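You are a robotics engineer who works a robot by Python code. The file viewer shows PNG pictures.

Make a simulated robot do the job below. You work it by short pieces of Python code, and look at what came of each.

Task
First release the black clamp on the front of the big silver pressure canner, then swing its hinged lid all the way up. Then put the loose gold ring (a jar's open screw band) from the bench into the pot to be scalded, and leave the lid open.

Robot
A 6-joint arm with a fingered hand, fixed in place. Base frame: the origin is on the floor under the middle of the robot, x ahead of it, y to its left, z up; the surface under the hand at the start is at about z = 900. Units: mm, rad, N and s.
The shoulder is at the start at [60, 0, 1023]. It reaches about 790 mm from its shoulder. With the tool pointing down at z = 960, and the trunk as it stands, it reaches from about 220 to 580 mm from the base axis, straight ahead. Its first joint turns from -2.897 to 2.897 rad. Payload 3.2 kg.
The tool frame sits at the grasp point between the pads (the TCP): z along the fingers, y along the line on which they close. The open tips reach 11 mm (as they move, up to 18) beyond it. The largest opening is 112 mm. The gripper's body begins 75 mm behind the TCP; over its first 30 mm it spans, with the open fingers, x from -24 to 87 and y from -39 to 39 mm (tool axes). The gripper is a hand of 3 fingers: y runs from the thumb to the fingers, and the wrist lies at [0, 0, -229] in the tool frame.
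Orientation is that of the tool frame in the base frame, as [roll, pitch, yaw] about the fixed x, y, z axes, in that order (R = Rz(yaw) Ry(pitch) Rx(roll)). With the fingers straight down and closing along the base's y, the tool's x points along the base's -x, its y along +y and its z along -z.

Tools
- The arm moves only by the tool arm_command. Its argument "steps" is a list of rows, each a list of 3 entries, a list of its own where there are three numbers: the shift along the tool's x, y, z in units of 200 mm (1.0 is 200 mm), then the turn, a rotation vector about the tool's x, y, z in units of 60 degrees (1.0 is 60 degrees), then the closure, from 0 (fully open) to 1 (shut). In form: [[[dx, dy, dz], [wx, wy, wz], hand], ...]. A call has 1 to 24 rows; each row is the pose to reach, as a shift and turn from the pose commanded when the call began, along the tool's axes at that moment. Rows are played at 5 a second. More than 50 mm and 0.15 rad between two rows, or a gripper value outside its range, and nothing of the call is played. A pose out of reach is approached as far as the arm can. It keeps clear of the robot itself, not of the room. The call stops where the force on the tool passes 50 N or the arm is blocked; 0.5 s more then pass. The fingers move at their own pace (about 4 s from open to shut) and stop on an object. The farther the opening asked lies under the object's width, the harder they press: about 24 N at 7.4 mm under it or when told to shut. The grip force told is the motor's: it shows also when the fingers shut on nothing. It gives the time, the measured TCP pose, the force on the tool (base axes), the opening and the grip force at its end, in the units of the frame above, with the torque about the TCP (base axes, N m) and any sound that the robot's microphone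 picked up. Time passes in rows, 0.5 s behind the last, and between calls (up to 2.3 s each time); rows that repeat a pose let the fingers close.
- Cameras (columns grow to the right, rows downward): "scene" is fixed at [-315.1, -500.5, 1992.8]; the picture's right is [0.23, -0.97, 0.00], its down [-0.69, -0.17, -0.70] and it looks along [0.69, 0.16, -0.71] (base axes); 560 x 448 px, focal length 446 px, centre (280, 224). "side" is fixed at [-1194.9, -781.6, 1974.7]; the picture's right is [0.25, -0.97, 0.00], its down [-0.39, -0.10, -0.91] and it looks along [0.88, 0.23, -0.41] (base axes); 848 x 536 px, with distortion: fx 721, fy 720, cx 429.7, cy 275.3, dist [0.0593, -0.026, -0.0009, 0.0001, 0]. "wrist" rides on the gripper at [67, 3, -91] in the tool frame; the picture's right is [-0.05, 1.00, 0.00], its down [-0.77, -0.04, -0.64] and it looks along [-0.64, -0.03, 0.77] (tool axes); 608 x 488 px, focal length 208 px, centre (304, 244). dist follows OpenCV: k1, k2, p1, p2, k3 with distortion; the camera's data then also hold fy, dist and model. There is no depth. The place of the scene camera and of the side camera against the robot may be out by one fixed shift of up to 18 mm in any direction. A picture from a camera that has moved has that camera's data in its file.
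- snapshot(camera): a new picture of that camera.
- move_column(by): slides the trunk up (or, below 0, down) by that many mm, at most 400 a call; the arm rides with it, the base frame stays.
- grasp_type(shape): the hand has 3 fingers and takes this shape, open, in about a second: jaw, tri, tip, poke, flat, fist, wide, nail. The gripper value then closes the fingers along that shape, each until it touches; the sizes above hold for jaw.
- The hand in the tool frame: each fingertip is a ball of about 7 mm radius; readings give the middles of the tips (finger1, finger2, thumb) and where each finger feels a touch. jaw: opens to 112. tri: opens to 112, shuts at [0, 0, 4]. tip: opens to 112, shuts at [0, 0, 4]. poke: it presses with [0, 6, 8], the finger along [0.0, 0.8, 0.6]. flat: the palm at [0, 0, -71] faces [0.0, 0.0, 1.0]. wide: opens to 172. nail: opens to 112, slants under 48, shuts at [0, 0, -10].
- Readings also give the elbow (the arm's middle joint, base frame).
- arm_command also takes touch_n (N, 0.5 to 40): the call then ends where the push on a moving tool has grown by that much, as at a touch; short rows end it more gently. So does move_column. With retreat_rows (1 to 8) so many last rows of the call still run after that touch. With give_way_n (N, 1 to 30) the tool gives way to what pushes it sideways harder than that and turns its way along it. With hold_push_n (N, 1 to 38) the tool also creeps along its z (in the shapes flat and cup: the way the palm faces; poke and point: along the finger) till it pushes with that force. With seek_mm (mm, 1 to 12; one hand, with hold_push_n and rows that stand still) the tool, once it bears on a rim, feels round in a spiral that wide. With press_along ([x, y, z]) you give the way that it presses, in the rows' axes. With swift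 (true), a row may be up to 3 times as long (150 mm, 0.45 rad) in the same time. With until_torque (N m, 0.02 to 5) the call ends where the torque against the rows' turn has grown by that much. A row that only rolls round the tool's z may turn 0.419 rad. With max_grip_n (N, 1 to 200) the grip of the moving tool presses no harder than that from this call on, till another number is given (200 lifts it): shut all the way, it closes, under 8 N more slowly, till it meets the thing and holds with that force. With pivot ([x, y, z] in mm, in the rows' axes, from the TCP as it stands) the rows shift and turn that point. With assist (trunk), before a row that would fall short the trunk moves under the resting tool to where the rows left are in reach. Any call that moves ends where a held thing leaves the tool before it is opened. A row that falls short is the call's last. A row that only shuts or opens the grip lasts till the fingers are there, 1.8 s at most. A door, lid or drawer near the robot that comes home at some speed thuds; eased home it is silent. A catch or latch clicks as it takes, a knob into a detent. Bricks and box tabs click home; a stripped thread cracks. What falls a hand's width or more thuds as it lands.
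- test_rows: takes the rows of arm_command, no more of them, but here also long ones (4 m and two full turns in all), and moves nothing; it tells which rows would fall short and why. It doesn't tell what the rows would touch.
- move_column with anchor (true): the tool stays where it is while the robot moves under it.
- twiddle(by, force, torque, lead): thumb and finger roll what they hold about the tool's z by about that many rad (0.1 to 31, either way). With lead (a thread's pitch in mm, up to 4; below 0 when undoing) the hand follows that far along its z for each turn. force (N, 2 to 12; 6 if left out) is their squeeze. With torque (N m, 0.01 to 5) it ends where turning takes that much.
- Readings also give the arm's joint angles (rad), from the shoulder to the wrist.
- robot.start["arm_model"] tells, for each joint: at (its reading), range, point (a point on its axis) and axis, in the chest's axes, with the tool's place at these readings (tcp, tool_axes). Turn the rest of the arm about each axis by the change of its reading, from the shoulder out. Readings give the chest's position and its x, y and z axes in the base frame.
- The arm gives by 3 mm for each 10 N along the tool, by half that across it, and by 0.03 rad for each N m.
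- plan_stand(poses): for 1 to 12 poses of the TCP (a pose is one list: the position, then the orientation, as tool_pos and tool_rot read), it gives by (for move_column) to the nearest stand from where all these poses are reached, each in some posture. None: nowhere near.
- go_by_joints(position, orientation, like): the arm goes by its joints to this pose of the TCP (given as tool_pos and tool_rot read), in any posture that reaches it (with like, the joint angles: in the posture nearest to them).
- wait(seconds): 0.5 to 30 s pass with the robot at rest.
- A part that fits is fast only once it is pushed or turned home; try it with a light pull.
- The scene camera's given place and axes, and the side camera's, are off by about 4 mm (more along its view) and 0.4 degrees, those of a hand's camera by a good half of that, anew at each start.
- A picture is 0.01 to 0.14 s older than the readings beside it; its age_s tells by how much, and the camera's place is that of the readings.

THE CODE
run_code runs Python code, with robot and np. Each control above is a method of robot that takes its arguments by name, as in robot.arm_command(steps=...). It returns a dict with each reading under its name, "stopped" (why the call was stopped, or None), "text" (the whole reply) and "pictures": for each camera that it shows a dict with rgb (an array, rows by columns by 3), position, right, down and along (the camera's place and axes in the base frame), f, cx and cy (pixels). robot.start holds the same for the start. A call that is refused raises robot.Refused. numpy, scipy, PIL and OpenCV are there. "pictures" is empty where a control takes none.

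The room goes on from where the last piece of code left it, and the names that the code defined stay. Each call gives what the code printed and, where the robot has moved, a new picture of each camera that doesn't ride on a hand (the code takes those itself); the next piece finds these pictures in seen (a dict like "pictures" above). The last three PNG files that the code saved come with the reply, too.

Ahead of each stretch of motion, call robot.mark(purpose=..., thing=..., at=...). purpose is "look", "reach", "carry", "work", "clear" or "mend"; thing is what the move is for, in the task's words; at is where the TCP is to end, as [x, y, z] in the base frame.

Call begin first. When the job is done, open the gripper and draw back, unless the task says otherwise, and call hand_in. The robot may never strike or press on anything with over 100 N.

Request:
begin()

```text
The code runs in /workdir/runs/start0.
t: 0.0
tool_pos: [376.5, -81.2, 1025.1]
tool_rot: [3.141, 0.0, -3.141]
wrist_force: [0.4, -0.1, -0.3]
ft_torque: [-0.01, 0.01, 0.03]
gripper_width: 112.0
gripper_force: 0.1
shape: jaw
fingertips: [[9.8, 62.2, 5.6], [-10.1, 62.9, 4.3], [0.1, -62.4, 3.1]]
joint angles: [0.246, 0.12, 0.0, 1.806, -0.414, 1.44, -2.231]
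elbow: [127.4, -18.1, 1315.1]
trunk travel left (down, up): [-506.0, 84.0]
chest position: [-0.8, -0.4, 1022.4]
chest axes: [[1.0, 0.0, 0.0], [0.0, 1.0, -0.0001], [0.0, 0.0001, 1.0]]
at 0 s; pictures: scene, side
```

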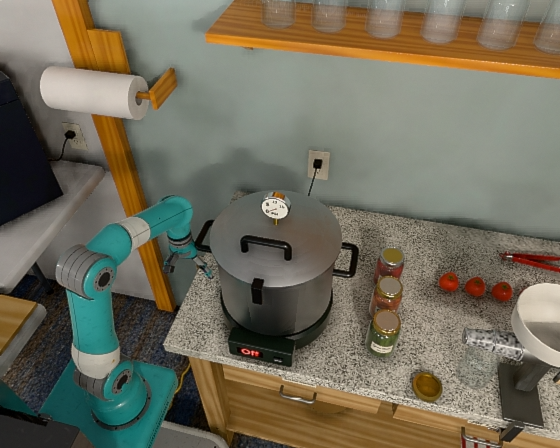

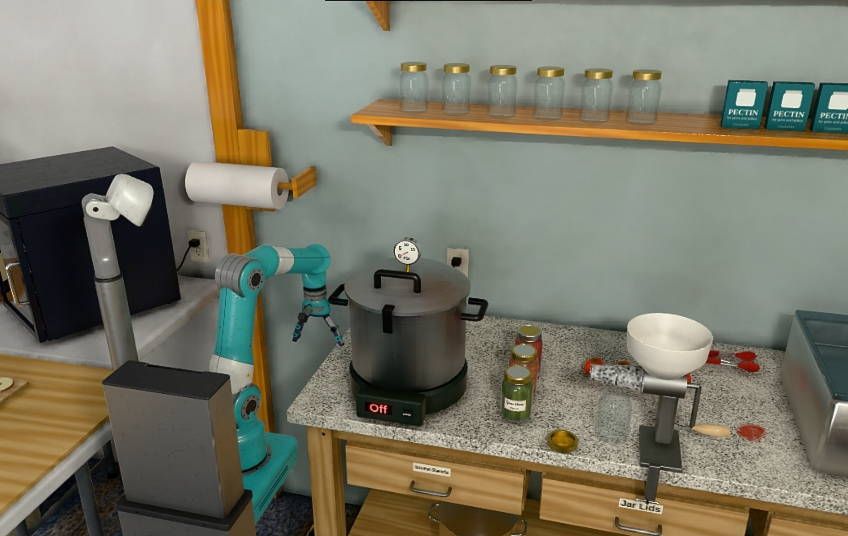

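```python
import json
from PIL import Image
s=robot.start
for k,v in s.items():
    if k!='pictures': print(k, v)
for c,p in s['pictures'].items():
    print(c,{k:v for k,v in p.items() if k!='rgb'})
w=robot.snapshot(camera='wrist')
p=w['pictures']['wrist']
print({k:v for k,v in p.items() if k!='rgb'})
Image.fromarray(p['rgb']).resize((1216,976),Image.LANCZOS).save('w0.png')
Image.fromarray(s['pictures']['scene']['rgb']).crop((150,160,470,420)).resize((1280,1040),Image.LANCZOS).save('s0.png')
Image.fromarray(s['pictures']['side']['rgb']).crop((280,220,600,480)).resize((1280,1040),Image.LANCZOS).save('d0.png')
```

```text
stopped None
text t: 0.0
tool_pos: [376.5, -81.2, 1025.1]
tool_rot: [3.141, 0.0, -3.141]
wrist_force: [0.4, -0.1, -0.3]
ft_torque: [-0.01, 0.01, 0.03]
gripper_width: 112.0
gripper_force: 0.1
shape: jaw
fingertips: [[9.8, 62.2, 5.6], [-10.1, 62.9, 4.3], [0.1, -62.4, 3.1]]
joint angles: [0.246, 0.12, 0.0, 1.806, -0.414, 1.44, -2.231]
elbow: [127.4, -18.1, 1315.1]
trunk travel left (down, up): [-506.0, 84.0]
chest position: [-0.8, -0.4, 1022.4]
chest axes: [[1.0, 0.0, 0.0], [0.0, 1.0, -0.0001], [0.0, 0.0001, 1.0]]
t 0.0
tool_pos [376.5, -81.2, 1025.1]
tool_rot [3.141, 0.0, -3.141]
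wrist_force [0.4, -0.1, -0.3]
ft_torque [-0.01, 0.01, 0.03]
gripper_width 112.0
gripper_force 0.1
shape jaw
fingertips [[9.8, 62.2, 5.6], [-10.1, 62.9, 4.3], [0.1, -62.4, 3.1]]
joint angles [0.246, 0.12, 0.0, 1.806, -0.414, 1.44, -2.231]
elbow [127.4, -18.1, 1315.1]
trunk travel left (down, up) [-506.0, 84.0]
chest position [-0.8, -0.4, 1022.4]
chest axes [[1.0, 0.0, 0.0], [0.0, 1.0, -0.0001], [0.0, 0.0001, 1.0]]
arm_model {'at': [0.24662, 0.12043, 0.0, 1.80554, -0.41347, 1.44025, -2.23088], 'range': [[-2.86234, 2.86234], [-1.46608, 2.05949], [0.0, 0.0], [0.03491, 2.56563], [-2.86234, 2.86234], [-2.86234, 2.86234], [-3.00197, 3.00197]], 'point': [[60.0, 0.0, -152.2], [60.0, -0.1, 0.1], [70.4, -2.7, 88.1], [127.2, -17.0, 289.6], [214.6, -39.0, 292.3], [376.1, -79.7, 230.5], [376.1, -79.7, 160.5]], 'axis': [[0.0, 0.0001, -1.0], [0.2442, 0.9697, 0.0], [0.0, 0.0, 0.0], [0.2442, 0.9697, 0.0], [0.9092, -0.2289, -0.3479], [0.531, 0.684, -0.5002], [-0.0001, 0.0, -1.0]], 'slides': [False, False, False, False, False, False, False], 'tcp': [376.1, -79.7, 1.8], 'tool_axes': [[-1.0, 0.0, 0.0001], [0.0, 1.0, 0.0], [-0.0001, 0.0, -1.0]]}
scene {'position': array([-315.1, -500.5, 1992.8]), 'right': array([ 0.2339, -0.9723,  0.    ]), 'down': array([-0.69  , -0.166 , -0.7045]), 'along': array([ 0.685 ,  0.1648, -0.7097]), 'f': 446.5, 'cx': 280.0, 'cy': 224.0, 'age_s': 0.099}
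wrist {'position': array([ 310.5,  -77.1, 1114.4]), 'right': array([4.640e-02, 9.989e-01, 4.000e-04]), 'down': array([ 0.7716, -0.036 ,  0.6352]), 'along': array([ 0.6345, -0.0292, -0.7724]), 'f': 208.4, 'cx': 304.0, 'cy': 244.0, 'age_s': 0.098}
side {'position': array([-1194.9,  -781.6,  1974.7]), 'right': array([ 0.2503, -0.9682,  0.    ]), 'down': array([-0.3948, -0.1021, -0.9131]), 'along': array([ 0.884 ,  0.2286, -0.4078]), 'f': 721.0, 'cx': 429.7, 'cy': 275.3, 'fy': 720.0, 'dist': array([ 0.0593, -0.026 , -0.0009,  0.0001,  0.    ]), 'model': 'radial', 'age_s': 0.11}
{'position': array([ 310.5,  -77.1, 1114.4]), 'right': array([4.640e-02, 9.989e-01, 4.000e-04]), 'down': array([ 0.7716, -0.036 ,  0.6352]), 'along': array([ 0.6345, -0.0292, -0.7724]), 'f': 208.4, 'cx': 304.0, 'cy': 244.0, 'age_s': 0.098}
at 0 s; pictures: w0.png, s0.png, d0.png
```

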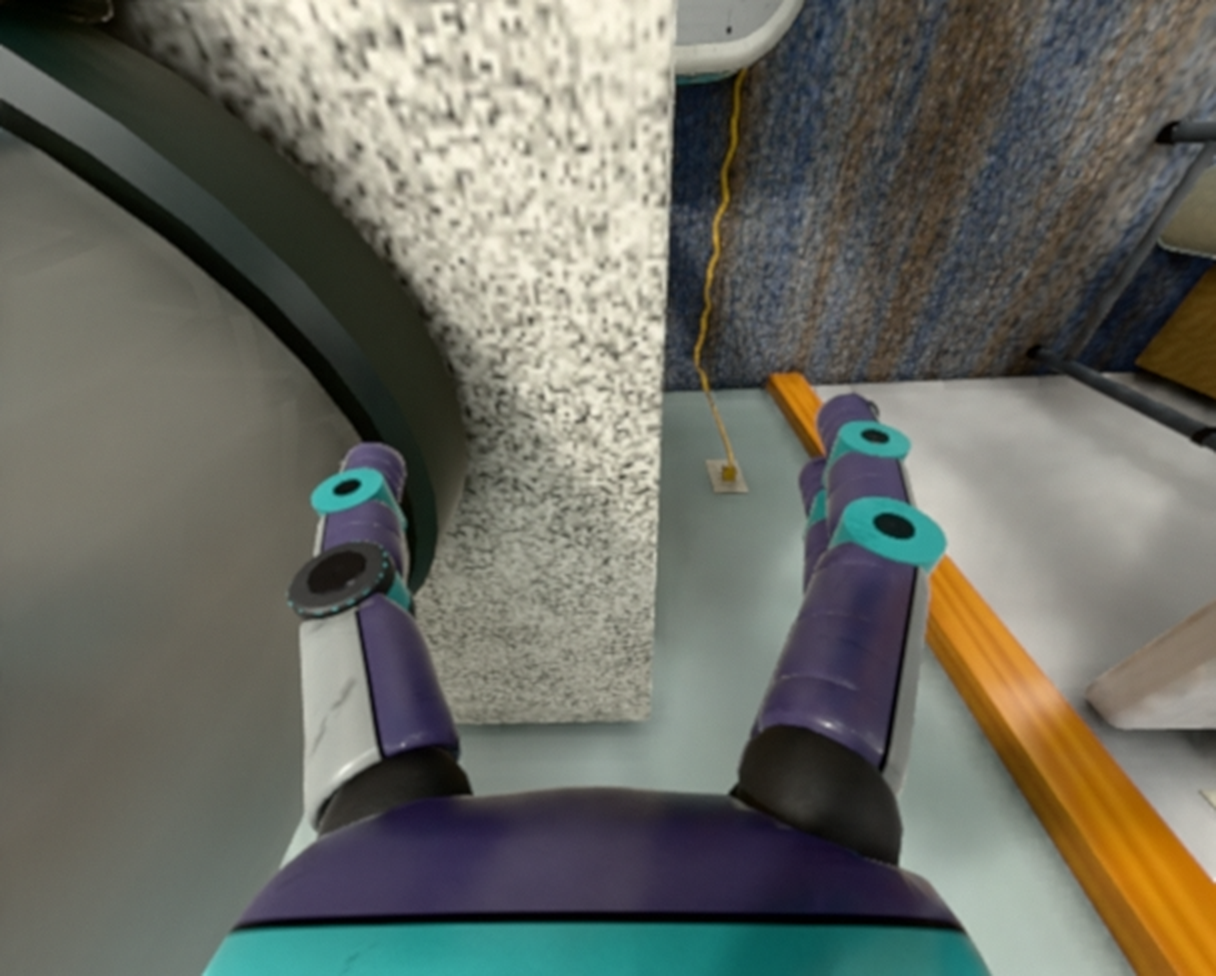

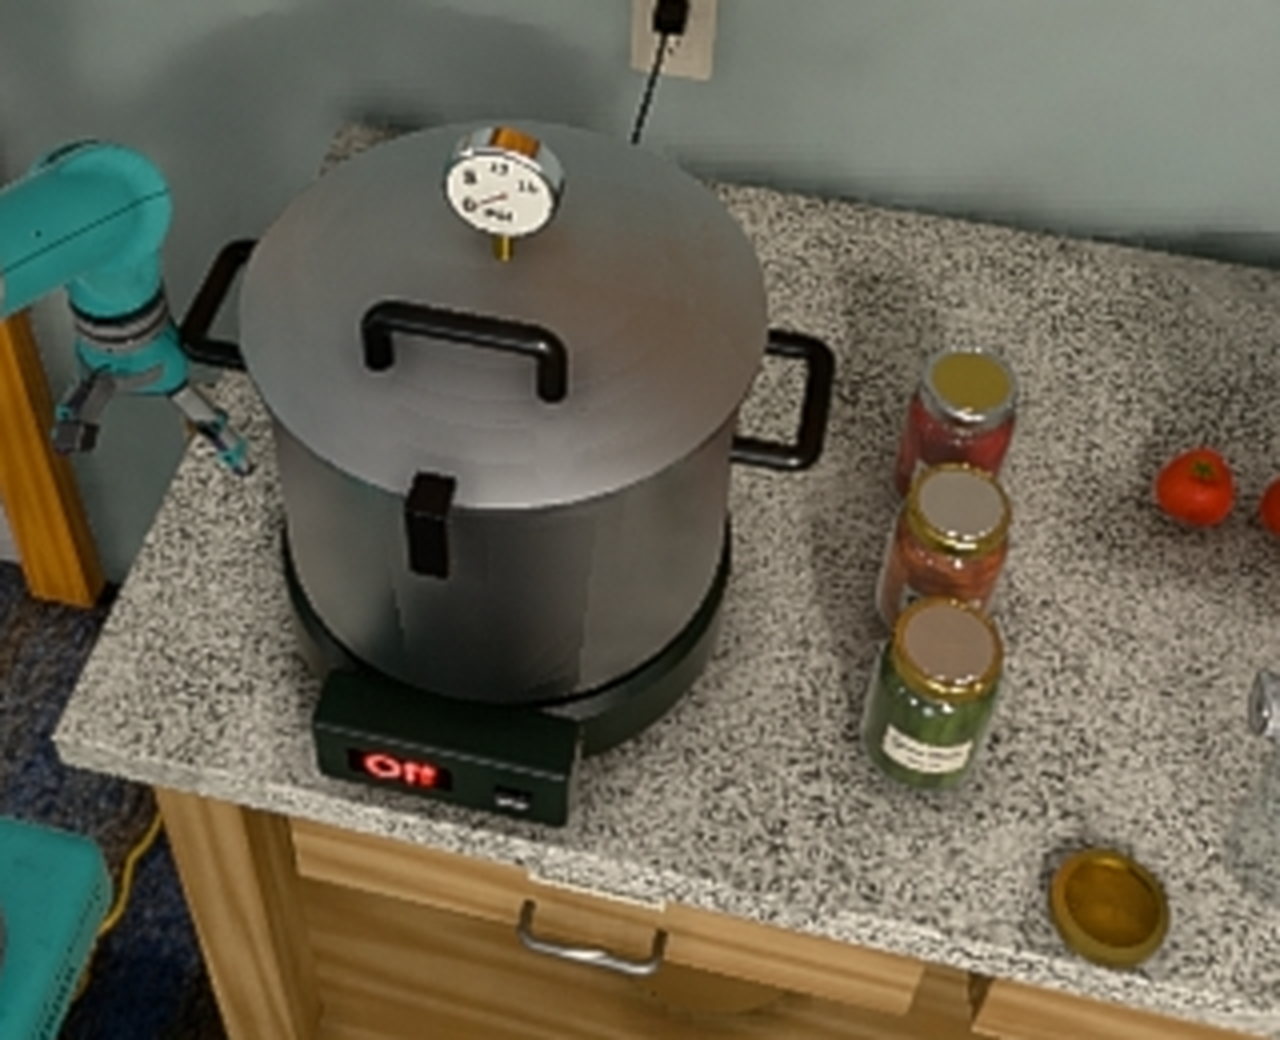

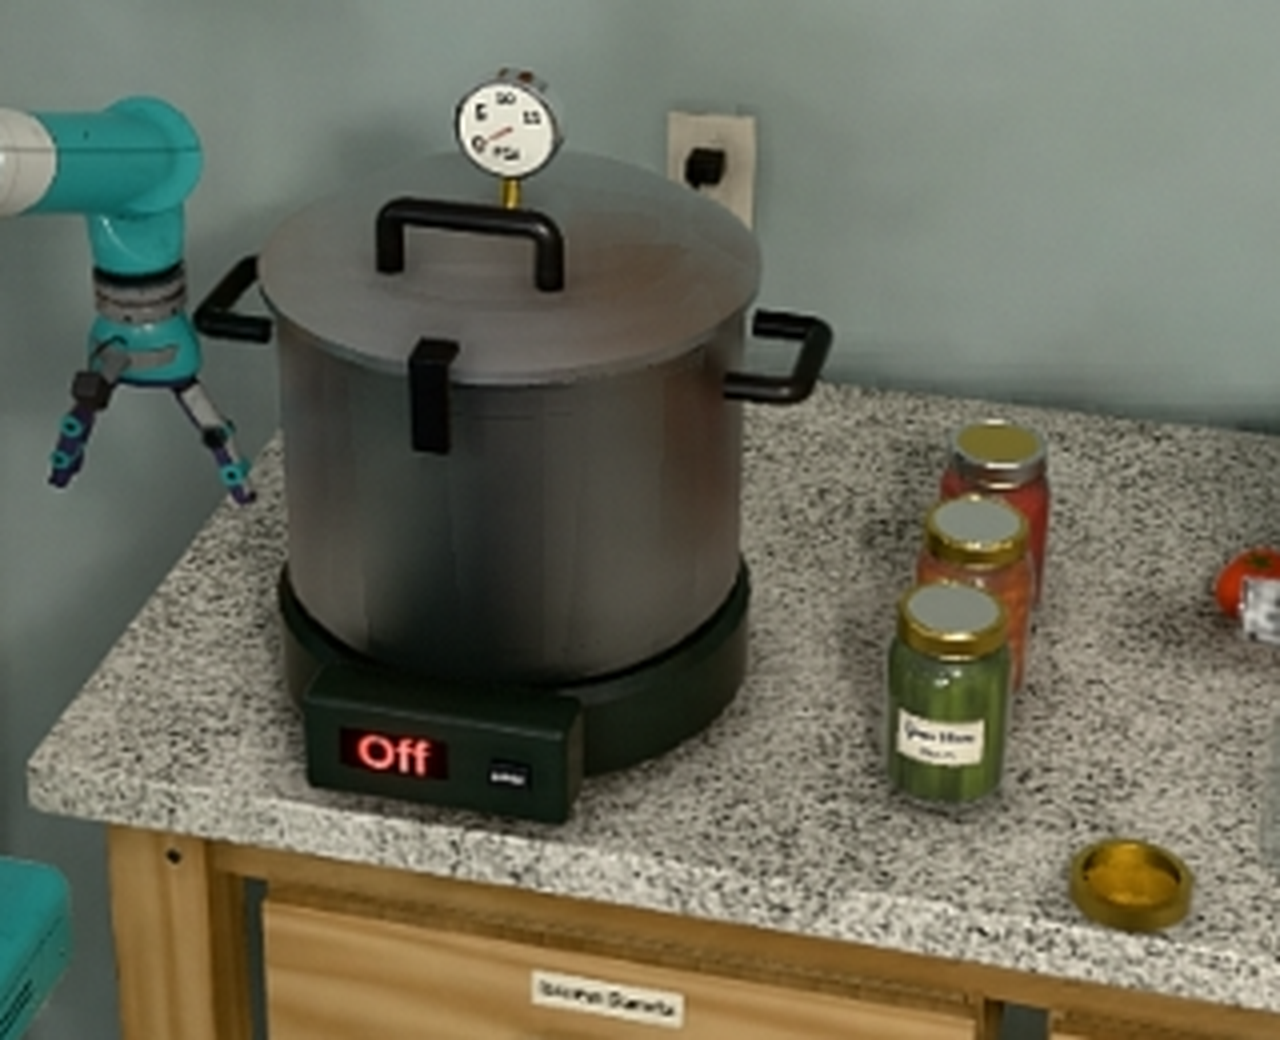

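```python
import cv2
from scipy.spatial.transform import Rotation as Rot
from PIL import ImageDraw
def ray(p,u,v):
    if 'dist' in p:
        K=np.array([[p['f'],0,p['cx']],[0,p['fy'],p['cy']],[0,0,1]])
        x,y=cv2.undistortPoints(np.array([[[u,v]]],float),K,np.array(p['dist']))[0,0]
    else:
        x=(u-p['cx'])/p['f']; y=(v-p['cy'])/p['f']
    d=np.array(p['along'])+x*np.array(p['right'])+y*np.array(p['down'])
    return np.array(p['position'],float), d/np.linalg.norm(d)
def proj(p,X):
    X=np.atleast_2d(np.array(X,float))-p['position']
    c=np.stack([X@p['right'],X@p['down'],X@p['along']],1)
    if 'dist' in p:
        K=np.array([[p['f'],0,p['cx']],[0,p['fy'],p['cy']],[0,0,1]])
        return cv2.projectPoints(c,np.zeros(3),np.zeros(3),K,np.array(p['dist']))[0][:,0]
    return np.stack([p['cx']+p['f']*c[:,0]/c[:,2],p['cy']+p['f']*c[:,1]/c[:,2]],1)
def tri(*obs):
    A=np.zeros((3,3));b=np.zeros(3);rs=[]
    for p,u,v in obs:
        o,d=ray(p,u,v);M=np.eye(3)-np.outer(d,d);A+=M;b+=M@o;rs.append((o,M))
    X=np.linalg.solve(A,b)
    return X,[round(float(np.linalg.norm(M@(X-o))),1) for o,M in rs]
def onz(p,u,v,z):
    o,d=ray(p,u,v);return o+d*(z-o[2])/d[2]
def avg(cam,n=8):
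    ims=[]
    for i in range(n):
        p=robot.snapshot(camera=cam)['pictures'][cam]; ims.append(p['rgb'].astype(float))
    p=dict(p);p['rgb']=np.clip(np.mean(ims,0),0,255).astype(np.uint8);return p
def crop(p,box,sc,name=None,gamma=1.0,pts=None,grid=0):
    a=(255*(p['rgb']/255.)**gamma).astype(np.uint8)
    im=Image.fromarray(a).crop(box).resize((int((box[2]-box[0])*sc),int((box[3]-box[1])*sc)),Image.BICUBIC)
    d=ImageDraw.Draw(im)
    if grid:
        for u in range((box[0]//grid+1)*grid,box[2],grid):
            d.line([((u-box[0])*sc,0),((u-box[0])*sc,8)],fill='yellow');d.text(((u-box[0])*sc+2,8),str(u),fill='yellow')
        for v in range((box[1]//grid+1)*grid,box[3],grid):
            d.line([(0,(v-box[1])*sc),(8,(v-box[1])*sc)],fill='yellow');d.text((10,(v-box[1])*sc-5),str(v),fill='yellow')
    if pts is not None:
        for u,v in proj(p,pts):
            x=(u-box[0])*sc;y=(v-box[1])*sc
            d.ellipse([x-2,y-2,x+2,y+2],fill='red')
    if name: im.save(name)
    return im
np.set_printoptions(precision=3,suppress=True)
S0=avg('scene');D0=avg('side');W0=p
crop(S0,(230,225,300,315),12,'a.png',0.55,grid=10)
crop(D0,(360,255,430,345),12,'b.png',0.55,grid=10)
def sp(x,y): return (S0,150+x/4,160+y/4)
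def dp(x,y): return (D0,280+x/4,220+y/4)
for n,a,b in [('thumb',(245,467),(247,495)),('clamp bot',(430,575),(431,452)),('clamp top back',(435,476),(439,340)),('hl foot',(379,364),(390,268)),('hr foot',(552,395),(549,286)),('gauge',(501,193),(506,130)),('gauge foot',(504,259),(511,208)),('ring',(1110,900),(1131,874)),('corner',(57,738),(29,768)),('off',(400,768),(394,754))]:
    print(n,*tri(sp(*a),dp(*b)))
```

```text
thumb [ 379.906 -135.342 1020.546] [3.6, 3.6]
clamp bot [ 236.144 -312.424 1153.779] [3.3, 3.3]
clamp top back [ 256.969 -312.083 1217.75 ] [3.1, 3.1]
hl foot [ 315.484 -263.223 1232.385] [3.4, 3.4]
hr foot [ 315.524 -363.606 1232.547] [3.4, 3.4]
gauge [ 405.863 -311.854 1292.823] [3.9, 3.9]
gauge foot [ 405.902 -313.827 1239.672] [3.4, 3.4]
ring [ 255.508 -737.602  918.097] [4.2, 4.2]
corner [218.64  -42.418 895.005] [4.1, 4.1]
off [ 227.103 -286.592  942.243] [3.7, 3.7]
at 0 s; pictures: a.png, b.png
```

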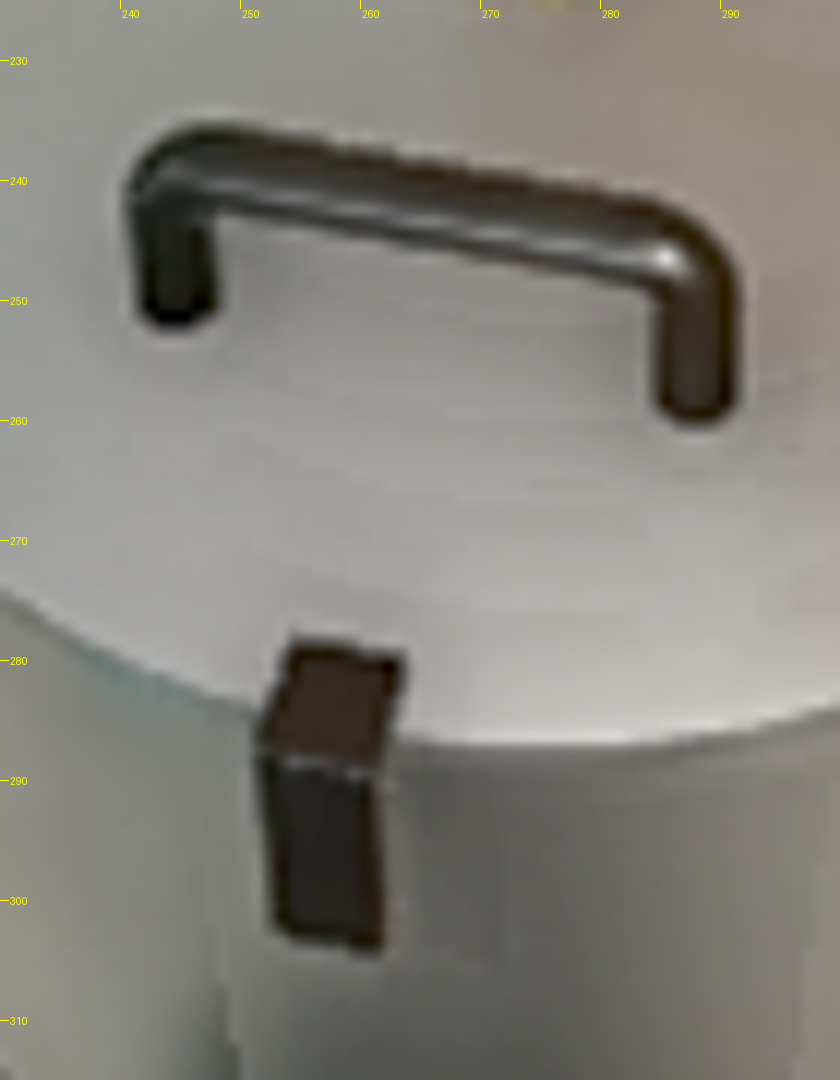

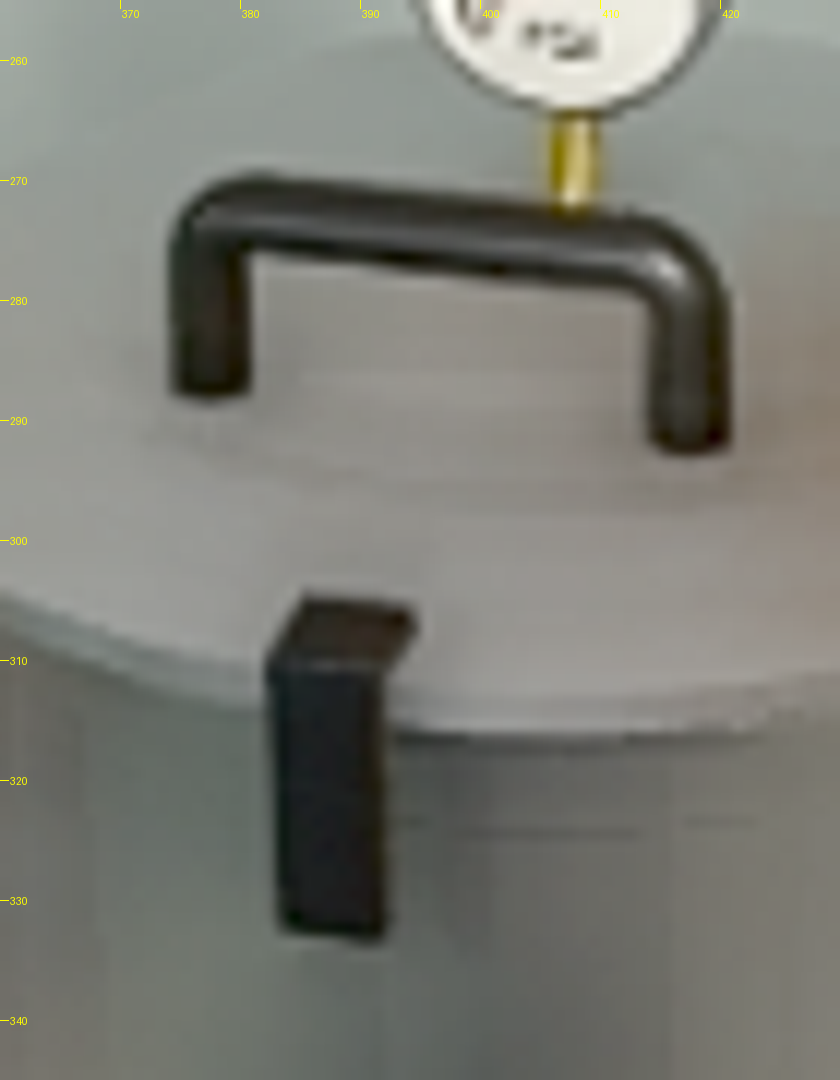

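```python
def pose(r): return np.array(r['tool_pos'],float), Rot.from_euler('xyz',r['tool_rot']).as_matrix()
P0,R0=pose(s)
tips=[P0+R0@np.array(t) for t in s['fingertips']]
pts=np.array(tips+[P0+R0@np.array([0,0,-229]),P0+R0@np.array([67,3,-91]),P0+R0@np.array([0,0,-75])])
a=crop(S0,(150,185,230,290),8,None,0.7,pts,10);b=crop(D0,(280,235,360,355),7,None,0.7,pts,10)
im=Image.new('RGB',(a.width+b.width,840));im.paste(a,(0,0));im.paste(b,(a.width,0));im.save('a.png')
for n,a,b in [('L handle front corner',(190,345),(202,322)),('R handle front corner',(810,458),(803,390)),('R handle back corner',(822,348),(822,326)),('R handle back root',(768,342),(757,323)),('green jar',(948,645),(954,606)),('mid jar',(960,505),(977,519)),('red jar',(970,382),(1000,441))]:
    print(n,*tri(sp(*a),dp(*b)))
for n,a,b in [('shelf front left top',(206,35),(351,117)),('plug',(318,163),(456,261)),('towel bracket',(155,100),(296,188))]:
    print(n,*tri((S0,*a),(D0,*b)))
crop(S0,(400,360,456,412),16,'b.png',0.8,grid=10)
crop(D0,(535,415,591,467),16,'c.png',0.8,grid=10)
```

```text
L handle front corner [ 370.528 -115.863 1151.058] [4.7, 4.7]
R handle front corner [ 367.489 -510.392 1155.55 ] [2.9, 2.9]
R handle back corner [ 453.995 -506.599 1158.119] [3.3, 3.3]
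R handle back root [ 447.287 -469.389 1159.96 ] [7.4, 7.4]
green jar [ 340.202 -613.641 1033.124] [3.1, 3.1]
mid jar [ 450.616 -613.422 1033.316] [3.5, 3.5]
red jar [ 562.306 -613.8   1032.321] [3.1, 3.1]
shelf front left top [ 659.464  -85.084 1565.609] [3.7, 3.7]
plug [ 861.04  -341.207 1087.473] [5.4, 5.4]
towel bracket [ 743.601  133.986 1322.499] [3.7, 3.7]
at 0 s; pictures: a.png, b.png, c.png
```

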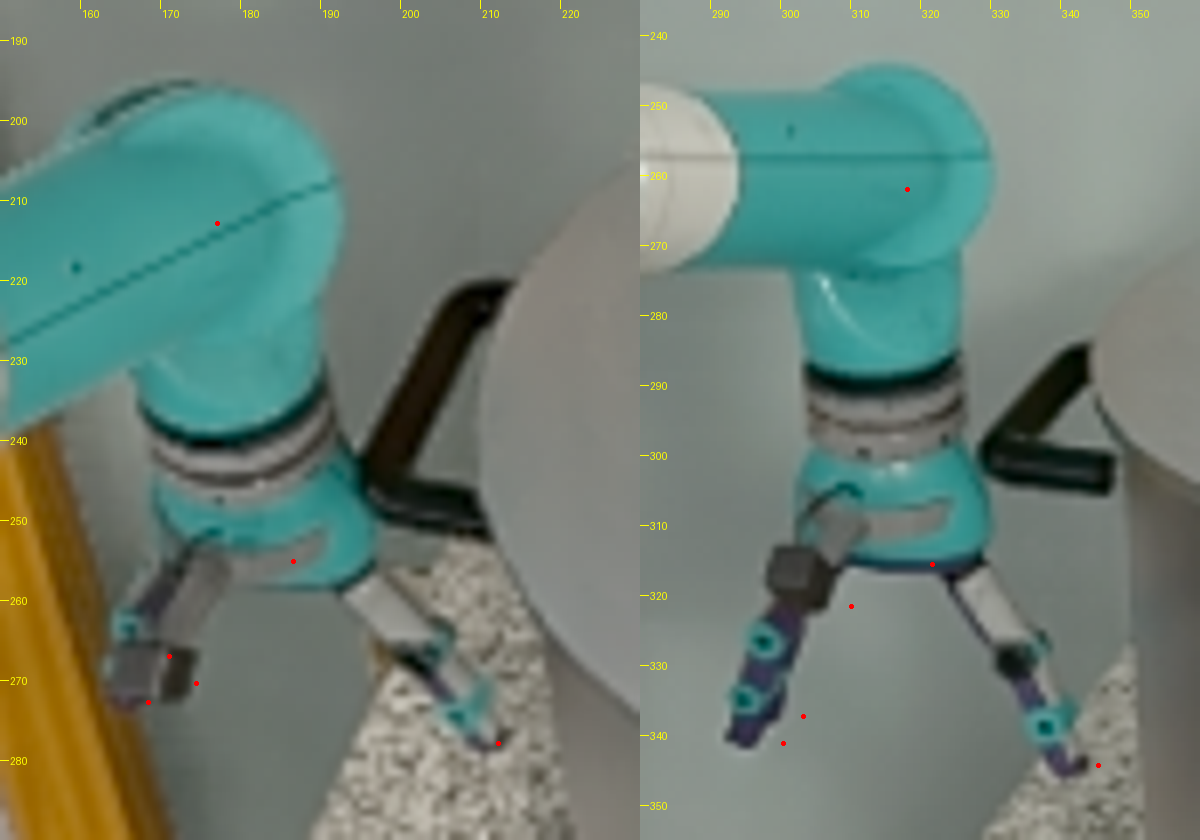

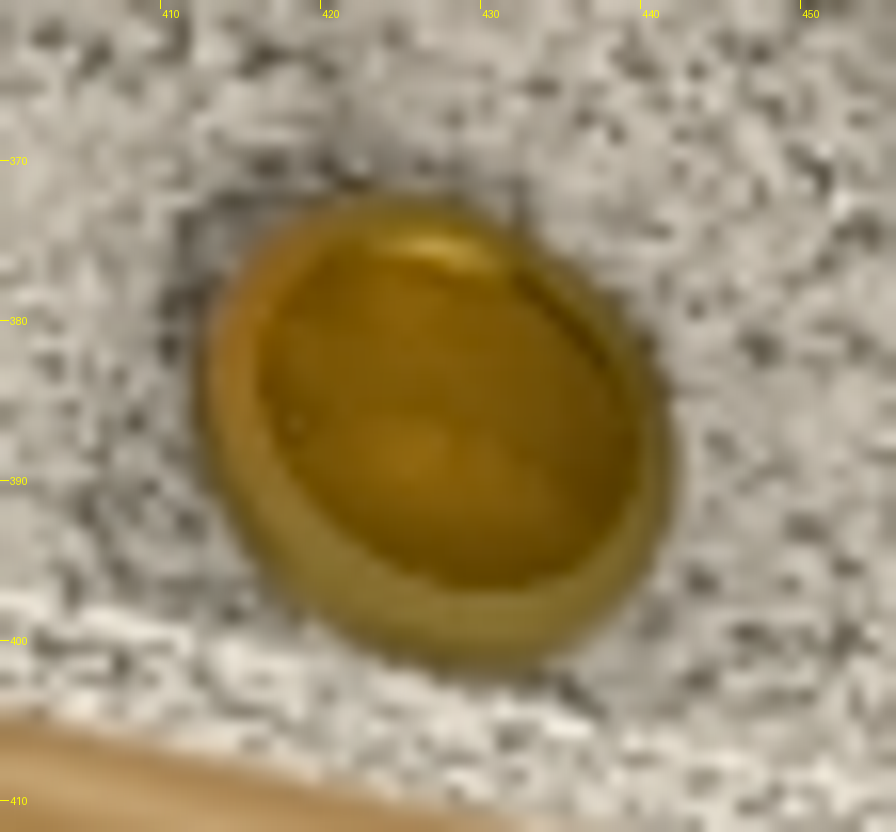

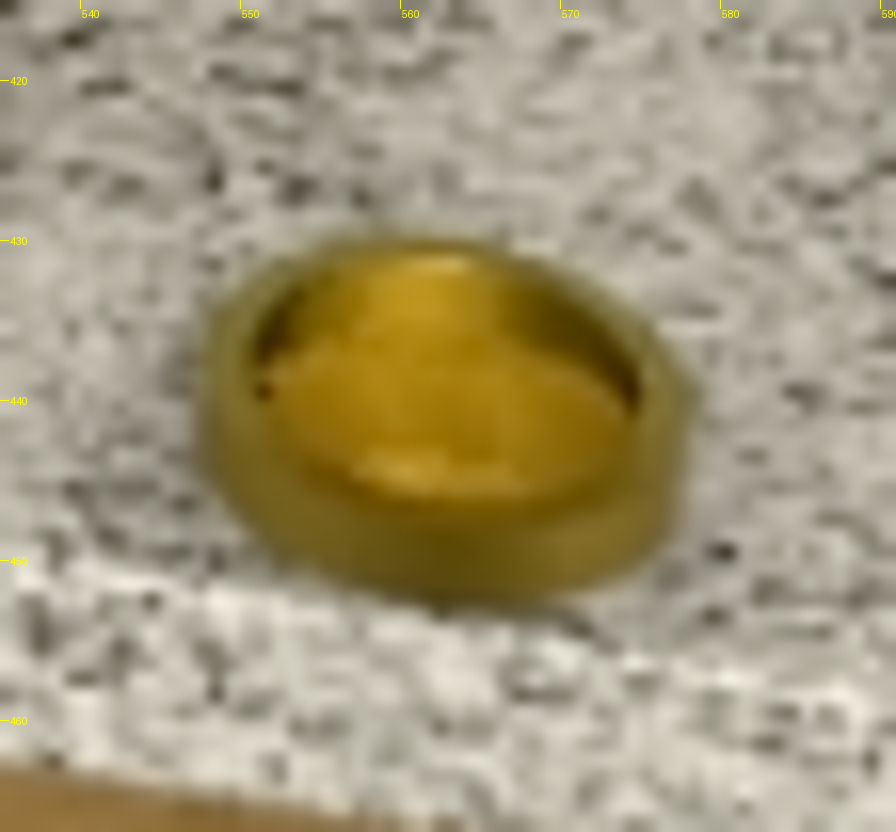

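```python
from scipy.optimize import least_squares
from scipy.spatial.transform import Slerp
from scipy.interpolate import PchipInterpolator
AM=s['arm_model'];Q0=np.array(AM['at']);PT=np.array(AM['point']);AX=np.array(AM['axis']);RG=np.array(AM['range'])
J=[0,1,3,4,5,6]
def fk(q,cz):
    R=np.eye(3);t=np.array([0,-1.0,cz+0.8]);pts=[]
    for i in range(7):
        pts.append(R@PT[i]+t)
        if i==2: continue
        Ri=Rot.from_rotvec(AX[i]/np.linalg.norm(AX[i])*(q[i]-Q0[i])).as_matrix()
        t=t+R@(PT[i]-Ri@PT[i]);R=R@Ri
    return R@np.array(AM['tcp'])+t,R@np.array(AM['tool_axes']).T,np.array(pts)
def ik(P,R,cz,q0):
    def f(x):
        q=np.zeros(7);q[J]=x;p,r,_=fk(q,cz)
        return np.r_[p-P,200*Rot.from_matrix(r@R.T).as_rotvec(),0.05*(x-q0[J])]
    r=least_squares(f,np.clip(q0[J],RG[J,0]+1e-4,RG[J,1]-1e-4),bounds=(RG[J,0],RG[J,1]))
    q=np.zeros(7);q[J]=r.x;return q,np.linalg.norm(r.fun[:6])
def unit(v): v=np.array(v,float);return v/np.linalg.norm(v)
def Rzy(z,y):
    z=unit(z);y=np.array(y,float);y=unit(y-z*(y@z));return np.stack([np.cross(y,z),y,z],1)
def aim(yaw,down,roll=0):
    # tool z by heading yaw and angle below the horizon (deg); roll 0: camera on top, fingers to the left
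    a,d=np.radians([yaw,down]);z=[np.cos(a)*np.cos(d),np.sin(a)*np.cos(d),-np.sin(d)]
    return Rzy(z,[-np.sin(a),np.cos(a),0])@Rot.from_euler('z',roll,degrees=True).as_matrix()
# camera corrections from the hand
S=dict(S0);D=dict(D0)
for p,obs in [(S,[(tips[2],(210.8,277.2)),(tips[0],(166.5,271.7))]),(D,[(tips[2],(341.3,343.5)),(tips[0],(294.8,339.5))])]:
    e=np.mean([proj(p,X)[0]-uv for X,uv in obs],0);dist=(P0-p['position'])@p['along']
    sh=(e[0]*p['right']+e[1]*p['down'])*dist/p['f'];print(e,sh);p['position']=p['position']+sh
def sa(x,y): return (S,230+x/12,225+y/12)
def db(x,y): return (D,360+x/12,255+y/12)
for n,a,b in [('top front L',(255,752),(267,662)),('top front R',(380,772),(383,672)),('top back L',(288,636),(303,596)),('top back R',(407,653),(418,606)),('bot L',(272,935),(279,932)),('bot R',(385,955),(387,943)),('bar L',(230,170),(270,213)),('bar R',(630,240),(630,254)),('foot L',(178,303),(211,386)),('foot R',(697,400),(689,438))]:
    print(n,*tri(sa(*a),db(*b)))
# lid rim circle
sr=[(240,310),(256,380),(320,455),(380,488),(530,507),(640,478),(720,420),(767,310),(745,222),(660,150),(300,195)]
dr=[(259,265),(290,325),(350,357),(520,373),(620,360),(710,325),(761,260),(730,207),(300,207)]
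def f(x):
    r=[]
    for p,L,o in [(S,sr,(150,160)),(D,dr,(280,220))]:
        for a,b in L:
            X=onz(p,o[0]+a/4,o[1]+b/4,x[2]);r.append(np.linalg.norm(X[:2]-x[:2])-x[3])
    return r
r=least_squares(f,[405,-320,1210,160]);print(r.x,np.round(r.fun,1))
print('ring',tri((S,427.7,385),(D,562.8,438.7)))
print('shelf',tri((S,206,35),(D,351,117)),tri((S,207,42),(D,351.5,123)))
```

```text
[1.782 0.937] [-0.632 -5.199 -1.817]
[4.976 1.331] [  1.934 -13.305  -3.263]
top front L [ 235.206 -310.251 1210.421] [0.9, 0.9]
top front R [ 236.015 -333.461 1210.754] [1.0, 1.0]
top back L [ 260.28  -309.504 1212.607] [1.0, 1.0]
top back R [ 261.983 -332.093 1212.345] [1.5, 1.5]
bot L [ 238.447 -309.85  1148.937] [1.0, 1.0]
bot R [ 238.991 -331.884 1149.153] [1.1, 1.1]
bar L [ 322.939 -283.366 1265.517] [1.5, 1.5]
bar R [ 324.605 -358.558 1264.042] [1.2, 1.2]
foot L [ 322.231 -270.57  1225.817] [0.9, 0.9]
foot R [ 321.34  -371.885 1226.404] [0.8, 0.8]
[ 419.242 -319.009 1195.572  162.91 ] [-1.2 -1.   0.9  2.2  1.2 -0.4 -2.2 -2.1  2.7  3.7 -3.6 -3.   1.1  5.7
  0.2 -1.3 -3.8 -1.9  2.6  0.3]
ring (array([ 259.558, -747.877,  910.794]), [0.7, 0.7])
shelf (array([ 659.379,  -94.631, 1563.316]), [0.6, 0.6]) (array([ 658.681,  -95.454, 1547.291]), [0.7, 0.7])
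at 0 s; pictures: none, as the robot has not moved
```

```python
from scipy.interpolate import CubicSpline
from scipy.spatial.transform import RotationSpline
PC=np.array([412.,-321.]);HINGE=np.array([578.,-321.,1196.])
def lidax(th):
    t=np.radians(th);return np.array([-np.cos(t),0,np.sin(t)]),np.array([0,1.,0]),np.array([np.sin(t),0,np.cos(t)])
def d_seg(X,a,b):
    a=np.array(a,float);b=np.array(b,float);t=np.clip((X-a)@(b-a)/((b-a)@(b-a)),0,1);return np.linalg.norm(X-a-t[:,None]*(b-a),axis=1)
def d2(a,b): return np.hypot(np.maximum(a,0),np.maximum(b,0))+np.minimum(np.maximum(a,b),0)
def d_cyl(X,c,r,z0,z1,ri=None):
    rr=np.linalg.norm(X[:,:2]-c,axis=1);a=rr-r if ri is None else np.maximum(rr-r,ri-rr)
    return d2(a,np.maximum(z0-X[:,2],X[:,2]-z1))
def d_box(X,lo,hi):
    q=np.maximum(np.array(lo)-X,X-np.array(hi));return np.linalg.norm(np.maximum(q,0),axis=1)+np.minimum(q.max(1),0)
CL=[(236,-333,1148),(262,-309,1213)]
def obst(X,th=0):
    u,w,n=lidax(th);L=np.stack([(X-HINGE)@u,(X-HINGE)@w,(X-HINGE)@n],1)
    rr=np.hypot(L[:,0]-(HINGE[0]-PC[0]),L[:,1])
    o={'pot':np.minimum(d_cyl(X,PC,154,950,1192,144),d_cyl(X,PC,166,900,965)),
       'lid':d2(rr-163,np.maximum(-4-L[:,2],(L[:,2]-4-40*(1-(np.minimum(rr,163)/163)**2))*0.9)),
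       'panel':d_box(X,(225,-415,900),(280,-230,965)),'clamp':d_box(X,*CL),
       'bench':d_box(X,(218,-2000,860),(870,-50,900)),'shelf':d_box(X,(655,-2000,1540),(870,-90,1565)),
       'jars':np.min([d_cyl(X,np.array([x,-623]),44,900,1032) for x in(343,453,565)],0)}
    for nm,sg in(('hL',1),('hR',-1)):
        a,b,c,d=[(x,-321+sg*y,1150) for x,y in((370,145),(370,198),(456,198),(456,145))]
        o[nm]=np.min([d_seg(X,a,b),d_seg(X,b,c),d_seg(X,c,d)],0)-8
    return o
def body(q,cz,op):
    P,R,pt=fk(q,cz);B=[]
    def seg(nm,a,b,r0,r1,n=8):
        for t in np.linspace(0,1,n): B.append((nm,a+(b-a)*t,r0+(r1-r0)*t))
    T=lambda *v:P+R@np.array(v,float)
    seg('upper',pt[1],pt[3],58,58,12);seg('fore',pt[3],pt[4],55,45);seg('fore',pt[4],pt[5],45,50)
    seg('wrist',pt[5],T(0,0,-150),45,34);seg('palm',T(0,0,-150),T(0,0,-125),34,34,2)
    for z in(-110,-92): seg('palm',T(0,-16,z),T(0,16,z),26,26,3)
    seg('cam',T(30,0,-105),T(70,3,-95),14,20,4)
    y=op/2+7;zt=-71+np.sqrt(80**2-(y-35)**2)
    for x,sg in((10,1),(-10,1),(0,-1)): seg('thumb' if sg<0 else 'fing',T(x,sg*30,-71),T(x,sg*y,zt),11,7,10)
    return B
def clear(q,cz,op,th=0,skip=()):
    B=body(q,cz,op);X=np.array([b[1] for b in B]);r=np.array([b[2] for b in B]);out=[]
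    for k,d in obst(X,th).items():
        d=d-r
        for i,b in enumerate(B):
            if (k,b[0]) in skip: d[i]=999
        i=d.argmin();out.append((round(float(d[i])),k,B[i][0]))
    return sorted(out)[:3]
def path(wps,step=35,astep=0.12,ease=True):
    # wps: (P,R,opening mm); smooth curve through them
    P=np.array([w[0] for w in wps],float);Rs=Rot.from_matrix([w[1] for w in wps]);O=np.array([w[2] for w in wps],float)
    L=np.maximum(np.linalg.norm(np.diff(P,axis=0),axis=1)/step,(Rs[1:]*Rs[:-1].inv()).magnitude()/astep);L=np.maximum(L,0.3)
    t=np.r_[0,np.cumsum(L)];n=int(np.ceil(t[-1]))+(2 if ease else 0)
    v=np.ones(n)
    if ease and n>=4: v[[0,-1]]=0.35;v[[1,-2]]=0.75
    ts=np.minimum(np.cumsum(v)/v.sum()*t[-1],t[-1])
    fp=PchipInterpolator(t,P);fr=Slerp(t,Rs)
    return [(fp(x),fr(x).as_matrix(),float(np.interp(x,t,O))) for x in ts]
def rows(ps,base):
    Pb,Rb=base[:2]
    return [[(Rb.T@(P-Pb)/200).tolist(),(Rot.from_matrix(Rb.T@R).as_rotvec()/(np.pi/3)).tolist(),float(np.clip(1-o/112,0,1))] for P,R,o in ps]
def check(ps,q,cz,th=0,skip=(),show=True):
    for i,(P,R,o) in enumerate(ps):
        q,e=ik(P,R,cz,q);t=th[i] if hasattr(th,'__len__') else th
        if show: print(i,np.round(P),np.round(q[J],2),'err %.1f'%e,clear(q,cz,o,t,skip))
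    return q
cur=(P0,R0,112.)
A=path([cur,((330,-70,1030),aim(0,88),95),((275,-85,1075),aim(0,80),70)])
q=check(A,Q0,1022.4)
A2=(A[-1][0]+[0,0,84],A[-1][1],70)
B=path([A2,((225,-135,1215),aim(0,68),55),((195,-215,1245),aim(0,58),50)])
q=check(B,q,1106.4)
C=path([B[-1],((195,-295,1250),aim(0,55),50),((212,-321,1240),aim(0,55),50),((238,-321,1205),aim(0,55),50)])
q=check(C,q,1106.4)
print(robot.test_rows(steps=rows(A,cur))['text'])
```

```text
0 [ 366.  -77. 1025.] [ 0.25  0.08  1.85 -0.4   1.42 -2.22] err 0.0 [(-1, 'hL', 'palm'), (27, 'pot', 'thumb'), (47, 'lid', 'wrist')]
1 [ 345.  -72. 1027.] [ 0.25 -0.    1.95 -0.39  1.39 -2.22] err 0.0 [(13, 'hL', 'palm'), (42, 'pot', 'thumb'), (58, 'lid', 'wrist')]
2 [ 320.  -70. 1033.] [ 0.27 -0.12  2.04 -0.37  1.37 -2.24] err 0.0 [(34, 'hL', 'palm'), (58, 'pot', 'thumb'), (70, 'lid', 'wrist')]
3 [ 297.  -74. 1049.] [ 0.33 -0.24  2.1  -0.35  1.39 -2.31] err 0.0 [(56, 'hL', 'palm'), (69, 'pot', 'thumb'), (80, 'lid', 'palm')]
4 [ 282.  -81. 1066.] [ 0.4  -0.32  2.1  -0.35  1.44 -2.41] err 0.0 [(72, 'hL', 'palm'), (74, 'pot', 'thumb'), (81, 'lid', 'palm')]
5 [ 275.  -85. 1075.] [ 0.45 -0.35  2.1  -0.34  1.47 -2.46] err 0.0 [(76, 'pot', 'thumb'), (80, 'hL', 'palm'), (81, 'lid', 'palm')]
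0 [ 268.  -89. 1167.] [ 0.49 -0.38  2.09 -0.33  1.49 -2.52] err 0.0 [(73, 'lid', 'thumb'), (77, 'pot', 'thumb'), (85, 'hL', 'thumb')]
1 [ 255. -100. 1182.] [ 0.62 -0.43  2.08 -0.3   1.54 -2.67] err 0.0 [(71, 'lid', 'thumb'), (78, 'pot', 'thumb'), (101, 'hL', 'thumb')]
2 [ 238. -116. 1200.] [ 0.82 -0.47  2.05 -0.24  1.61 -2.9 ] err 0.0 [(69, 'lid', 'thumb'), (78, 'pot', 'thumb'), (120, 'hL', 'fing')]
3 [ 225. -135. 1215.] [ 0.94 -0.48  2.02 -0.21  1.64 -3.  ] err 10.9 [(67, 'lid', 'thumb'), (77, 'pot', 'thumb'), (127, 'hL', 'fing')]
4 [ 213. -157. 1227.] [ 1.   -0.47  1.98 -0.21  1.63 -3.  ] err 28.5 [(62, 'lid', 'thumb'), (73, 'pot', 'thumb'), (119, 'clamp', 'thumb')]
5 [ 204. -183. 1237.] [ 1.06 -0.45  1.94 -0.2   1.6  -3.  ] err 45.7 [(56, 'lid', 'thumb'), (69, 'pot', 'thumb'), (99, 'clamp', 'thumb')]
6 [ 197. -204. 1243.] [ 1.11 -0.41  1.9  -0.18  1.57 -3.  ] err 57.8 [(51, 'lid', 'thumb'), (65, 'pot', 'thumb'), (81, 'clamp', 'thumb')]
7 [ 195. -215. 1245.] [ 1.13 -0.39  1.89 -0.16  1.56 -3.  ] err 63.1 [(49, 'lid', 'thumb'), (63, 'pot', 'thumb'), (73, 'clamp', 'thumb')]
0 [ 195. -227. 1247.] [ 1.14 -0.36  1.86 -0.16  1.55 -3.  ] err 66.2 [(46, 'lid', 'thumb'), (60, 'pot', 'thumb'), (62, 'clamp', 'thumb')]
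1 [ 195. -251. 1249.] [ 1.18 -0.3   1.81 -0.14  1.52 -3.  ] err 72.2 [(41, 'lid', 'thumb'), (42, 'clamp', 'thumb'), (56, 'pot', 'fing')]
2 [ 195. -280. 1250.] [ 1.21 -0.22  1.74 -0.12  1.5  -3.  ] err 78.9 [(25, 'clamp', 'thumb'), (31, 'lid', 'fing'), (46, 'pot', 'fing')]
3 [ 199. -308. 1248.] [ 1.24 -0.13  1.67 -0.1   1.47 -3.  ] err 82.2 [(21, 'clamp', 'thumb'), (24, 'lid', 'fing'), (38, 'pot', 'fing')]
4 [ 218. -321. 1234.] [ 1.22 -0.06  1.65 -0.07  1.43 -3.  ] err 75.7 [(8, 'lid', 'fing'), (10, 'clamp', 'thumb'), (19, 'pot', 'fing')]
5 [ 231. -321. 1216.] [ 1.2  -0.04  1.69 -0.03  1.37 -3.  ] err 69.8 [(-11, 'lid', 'fing'), (1, 'clamp', 'thumb'), (1, 'pot', 'fing')]
6 [ 238. -321. 1205.] [ 1.19 -0.03  1.72 -0.01  1.33 -3.  ] err 67.1 [(-13, 'lid', 'fing'), (-10, 'pot', 'fing'), (-1, 'clamp', 'thumb')]
every row is in reach
fingertips at the last pose, as now bent (base frame): [[266.0, -21.0, 1068.0], [285.0, -21.0, 1071.0], [275.0, -146.0, 1071.0]]
at 0 s; pictures: scene, side
```

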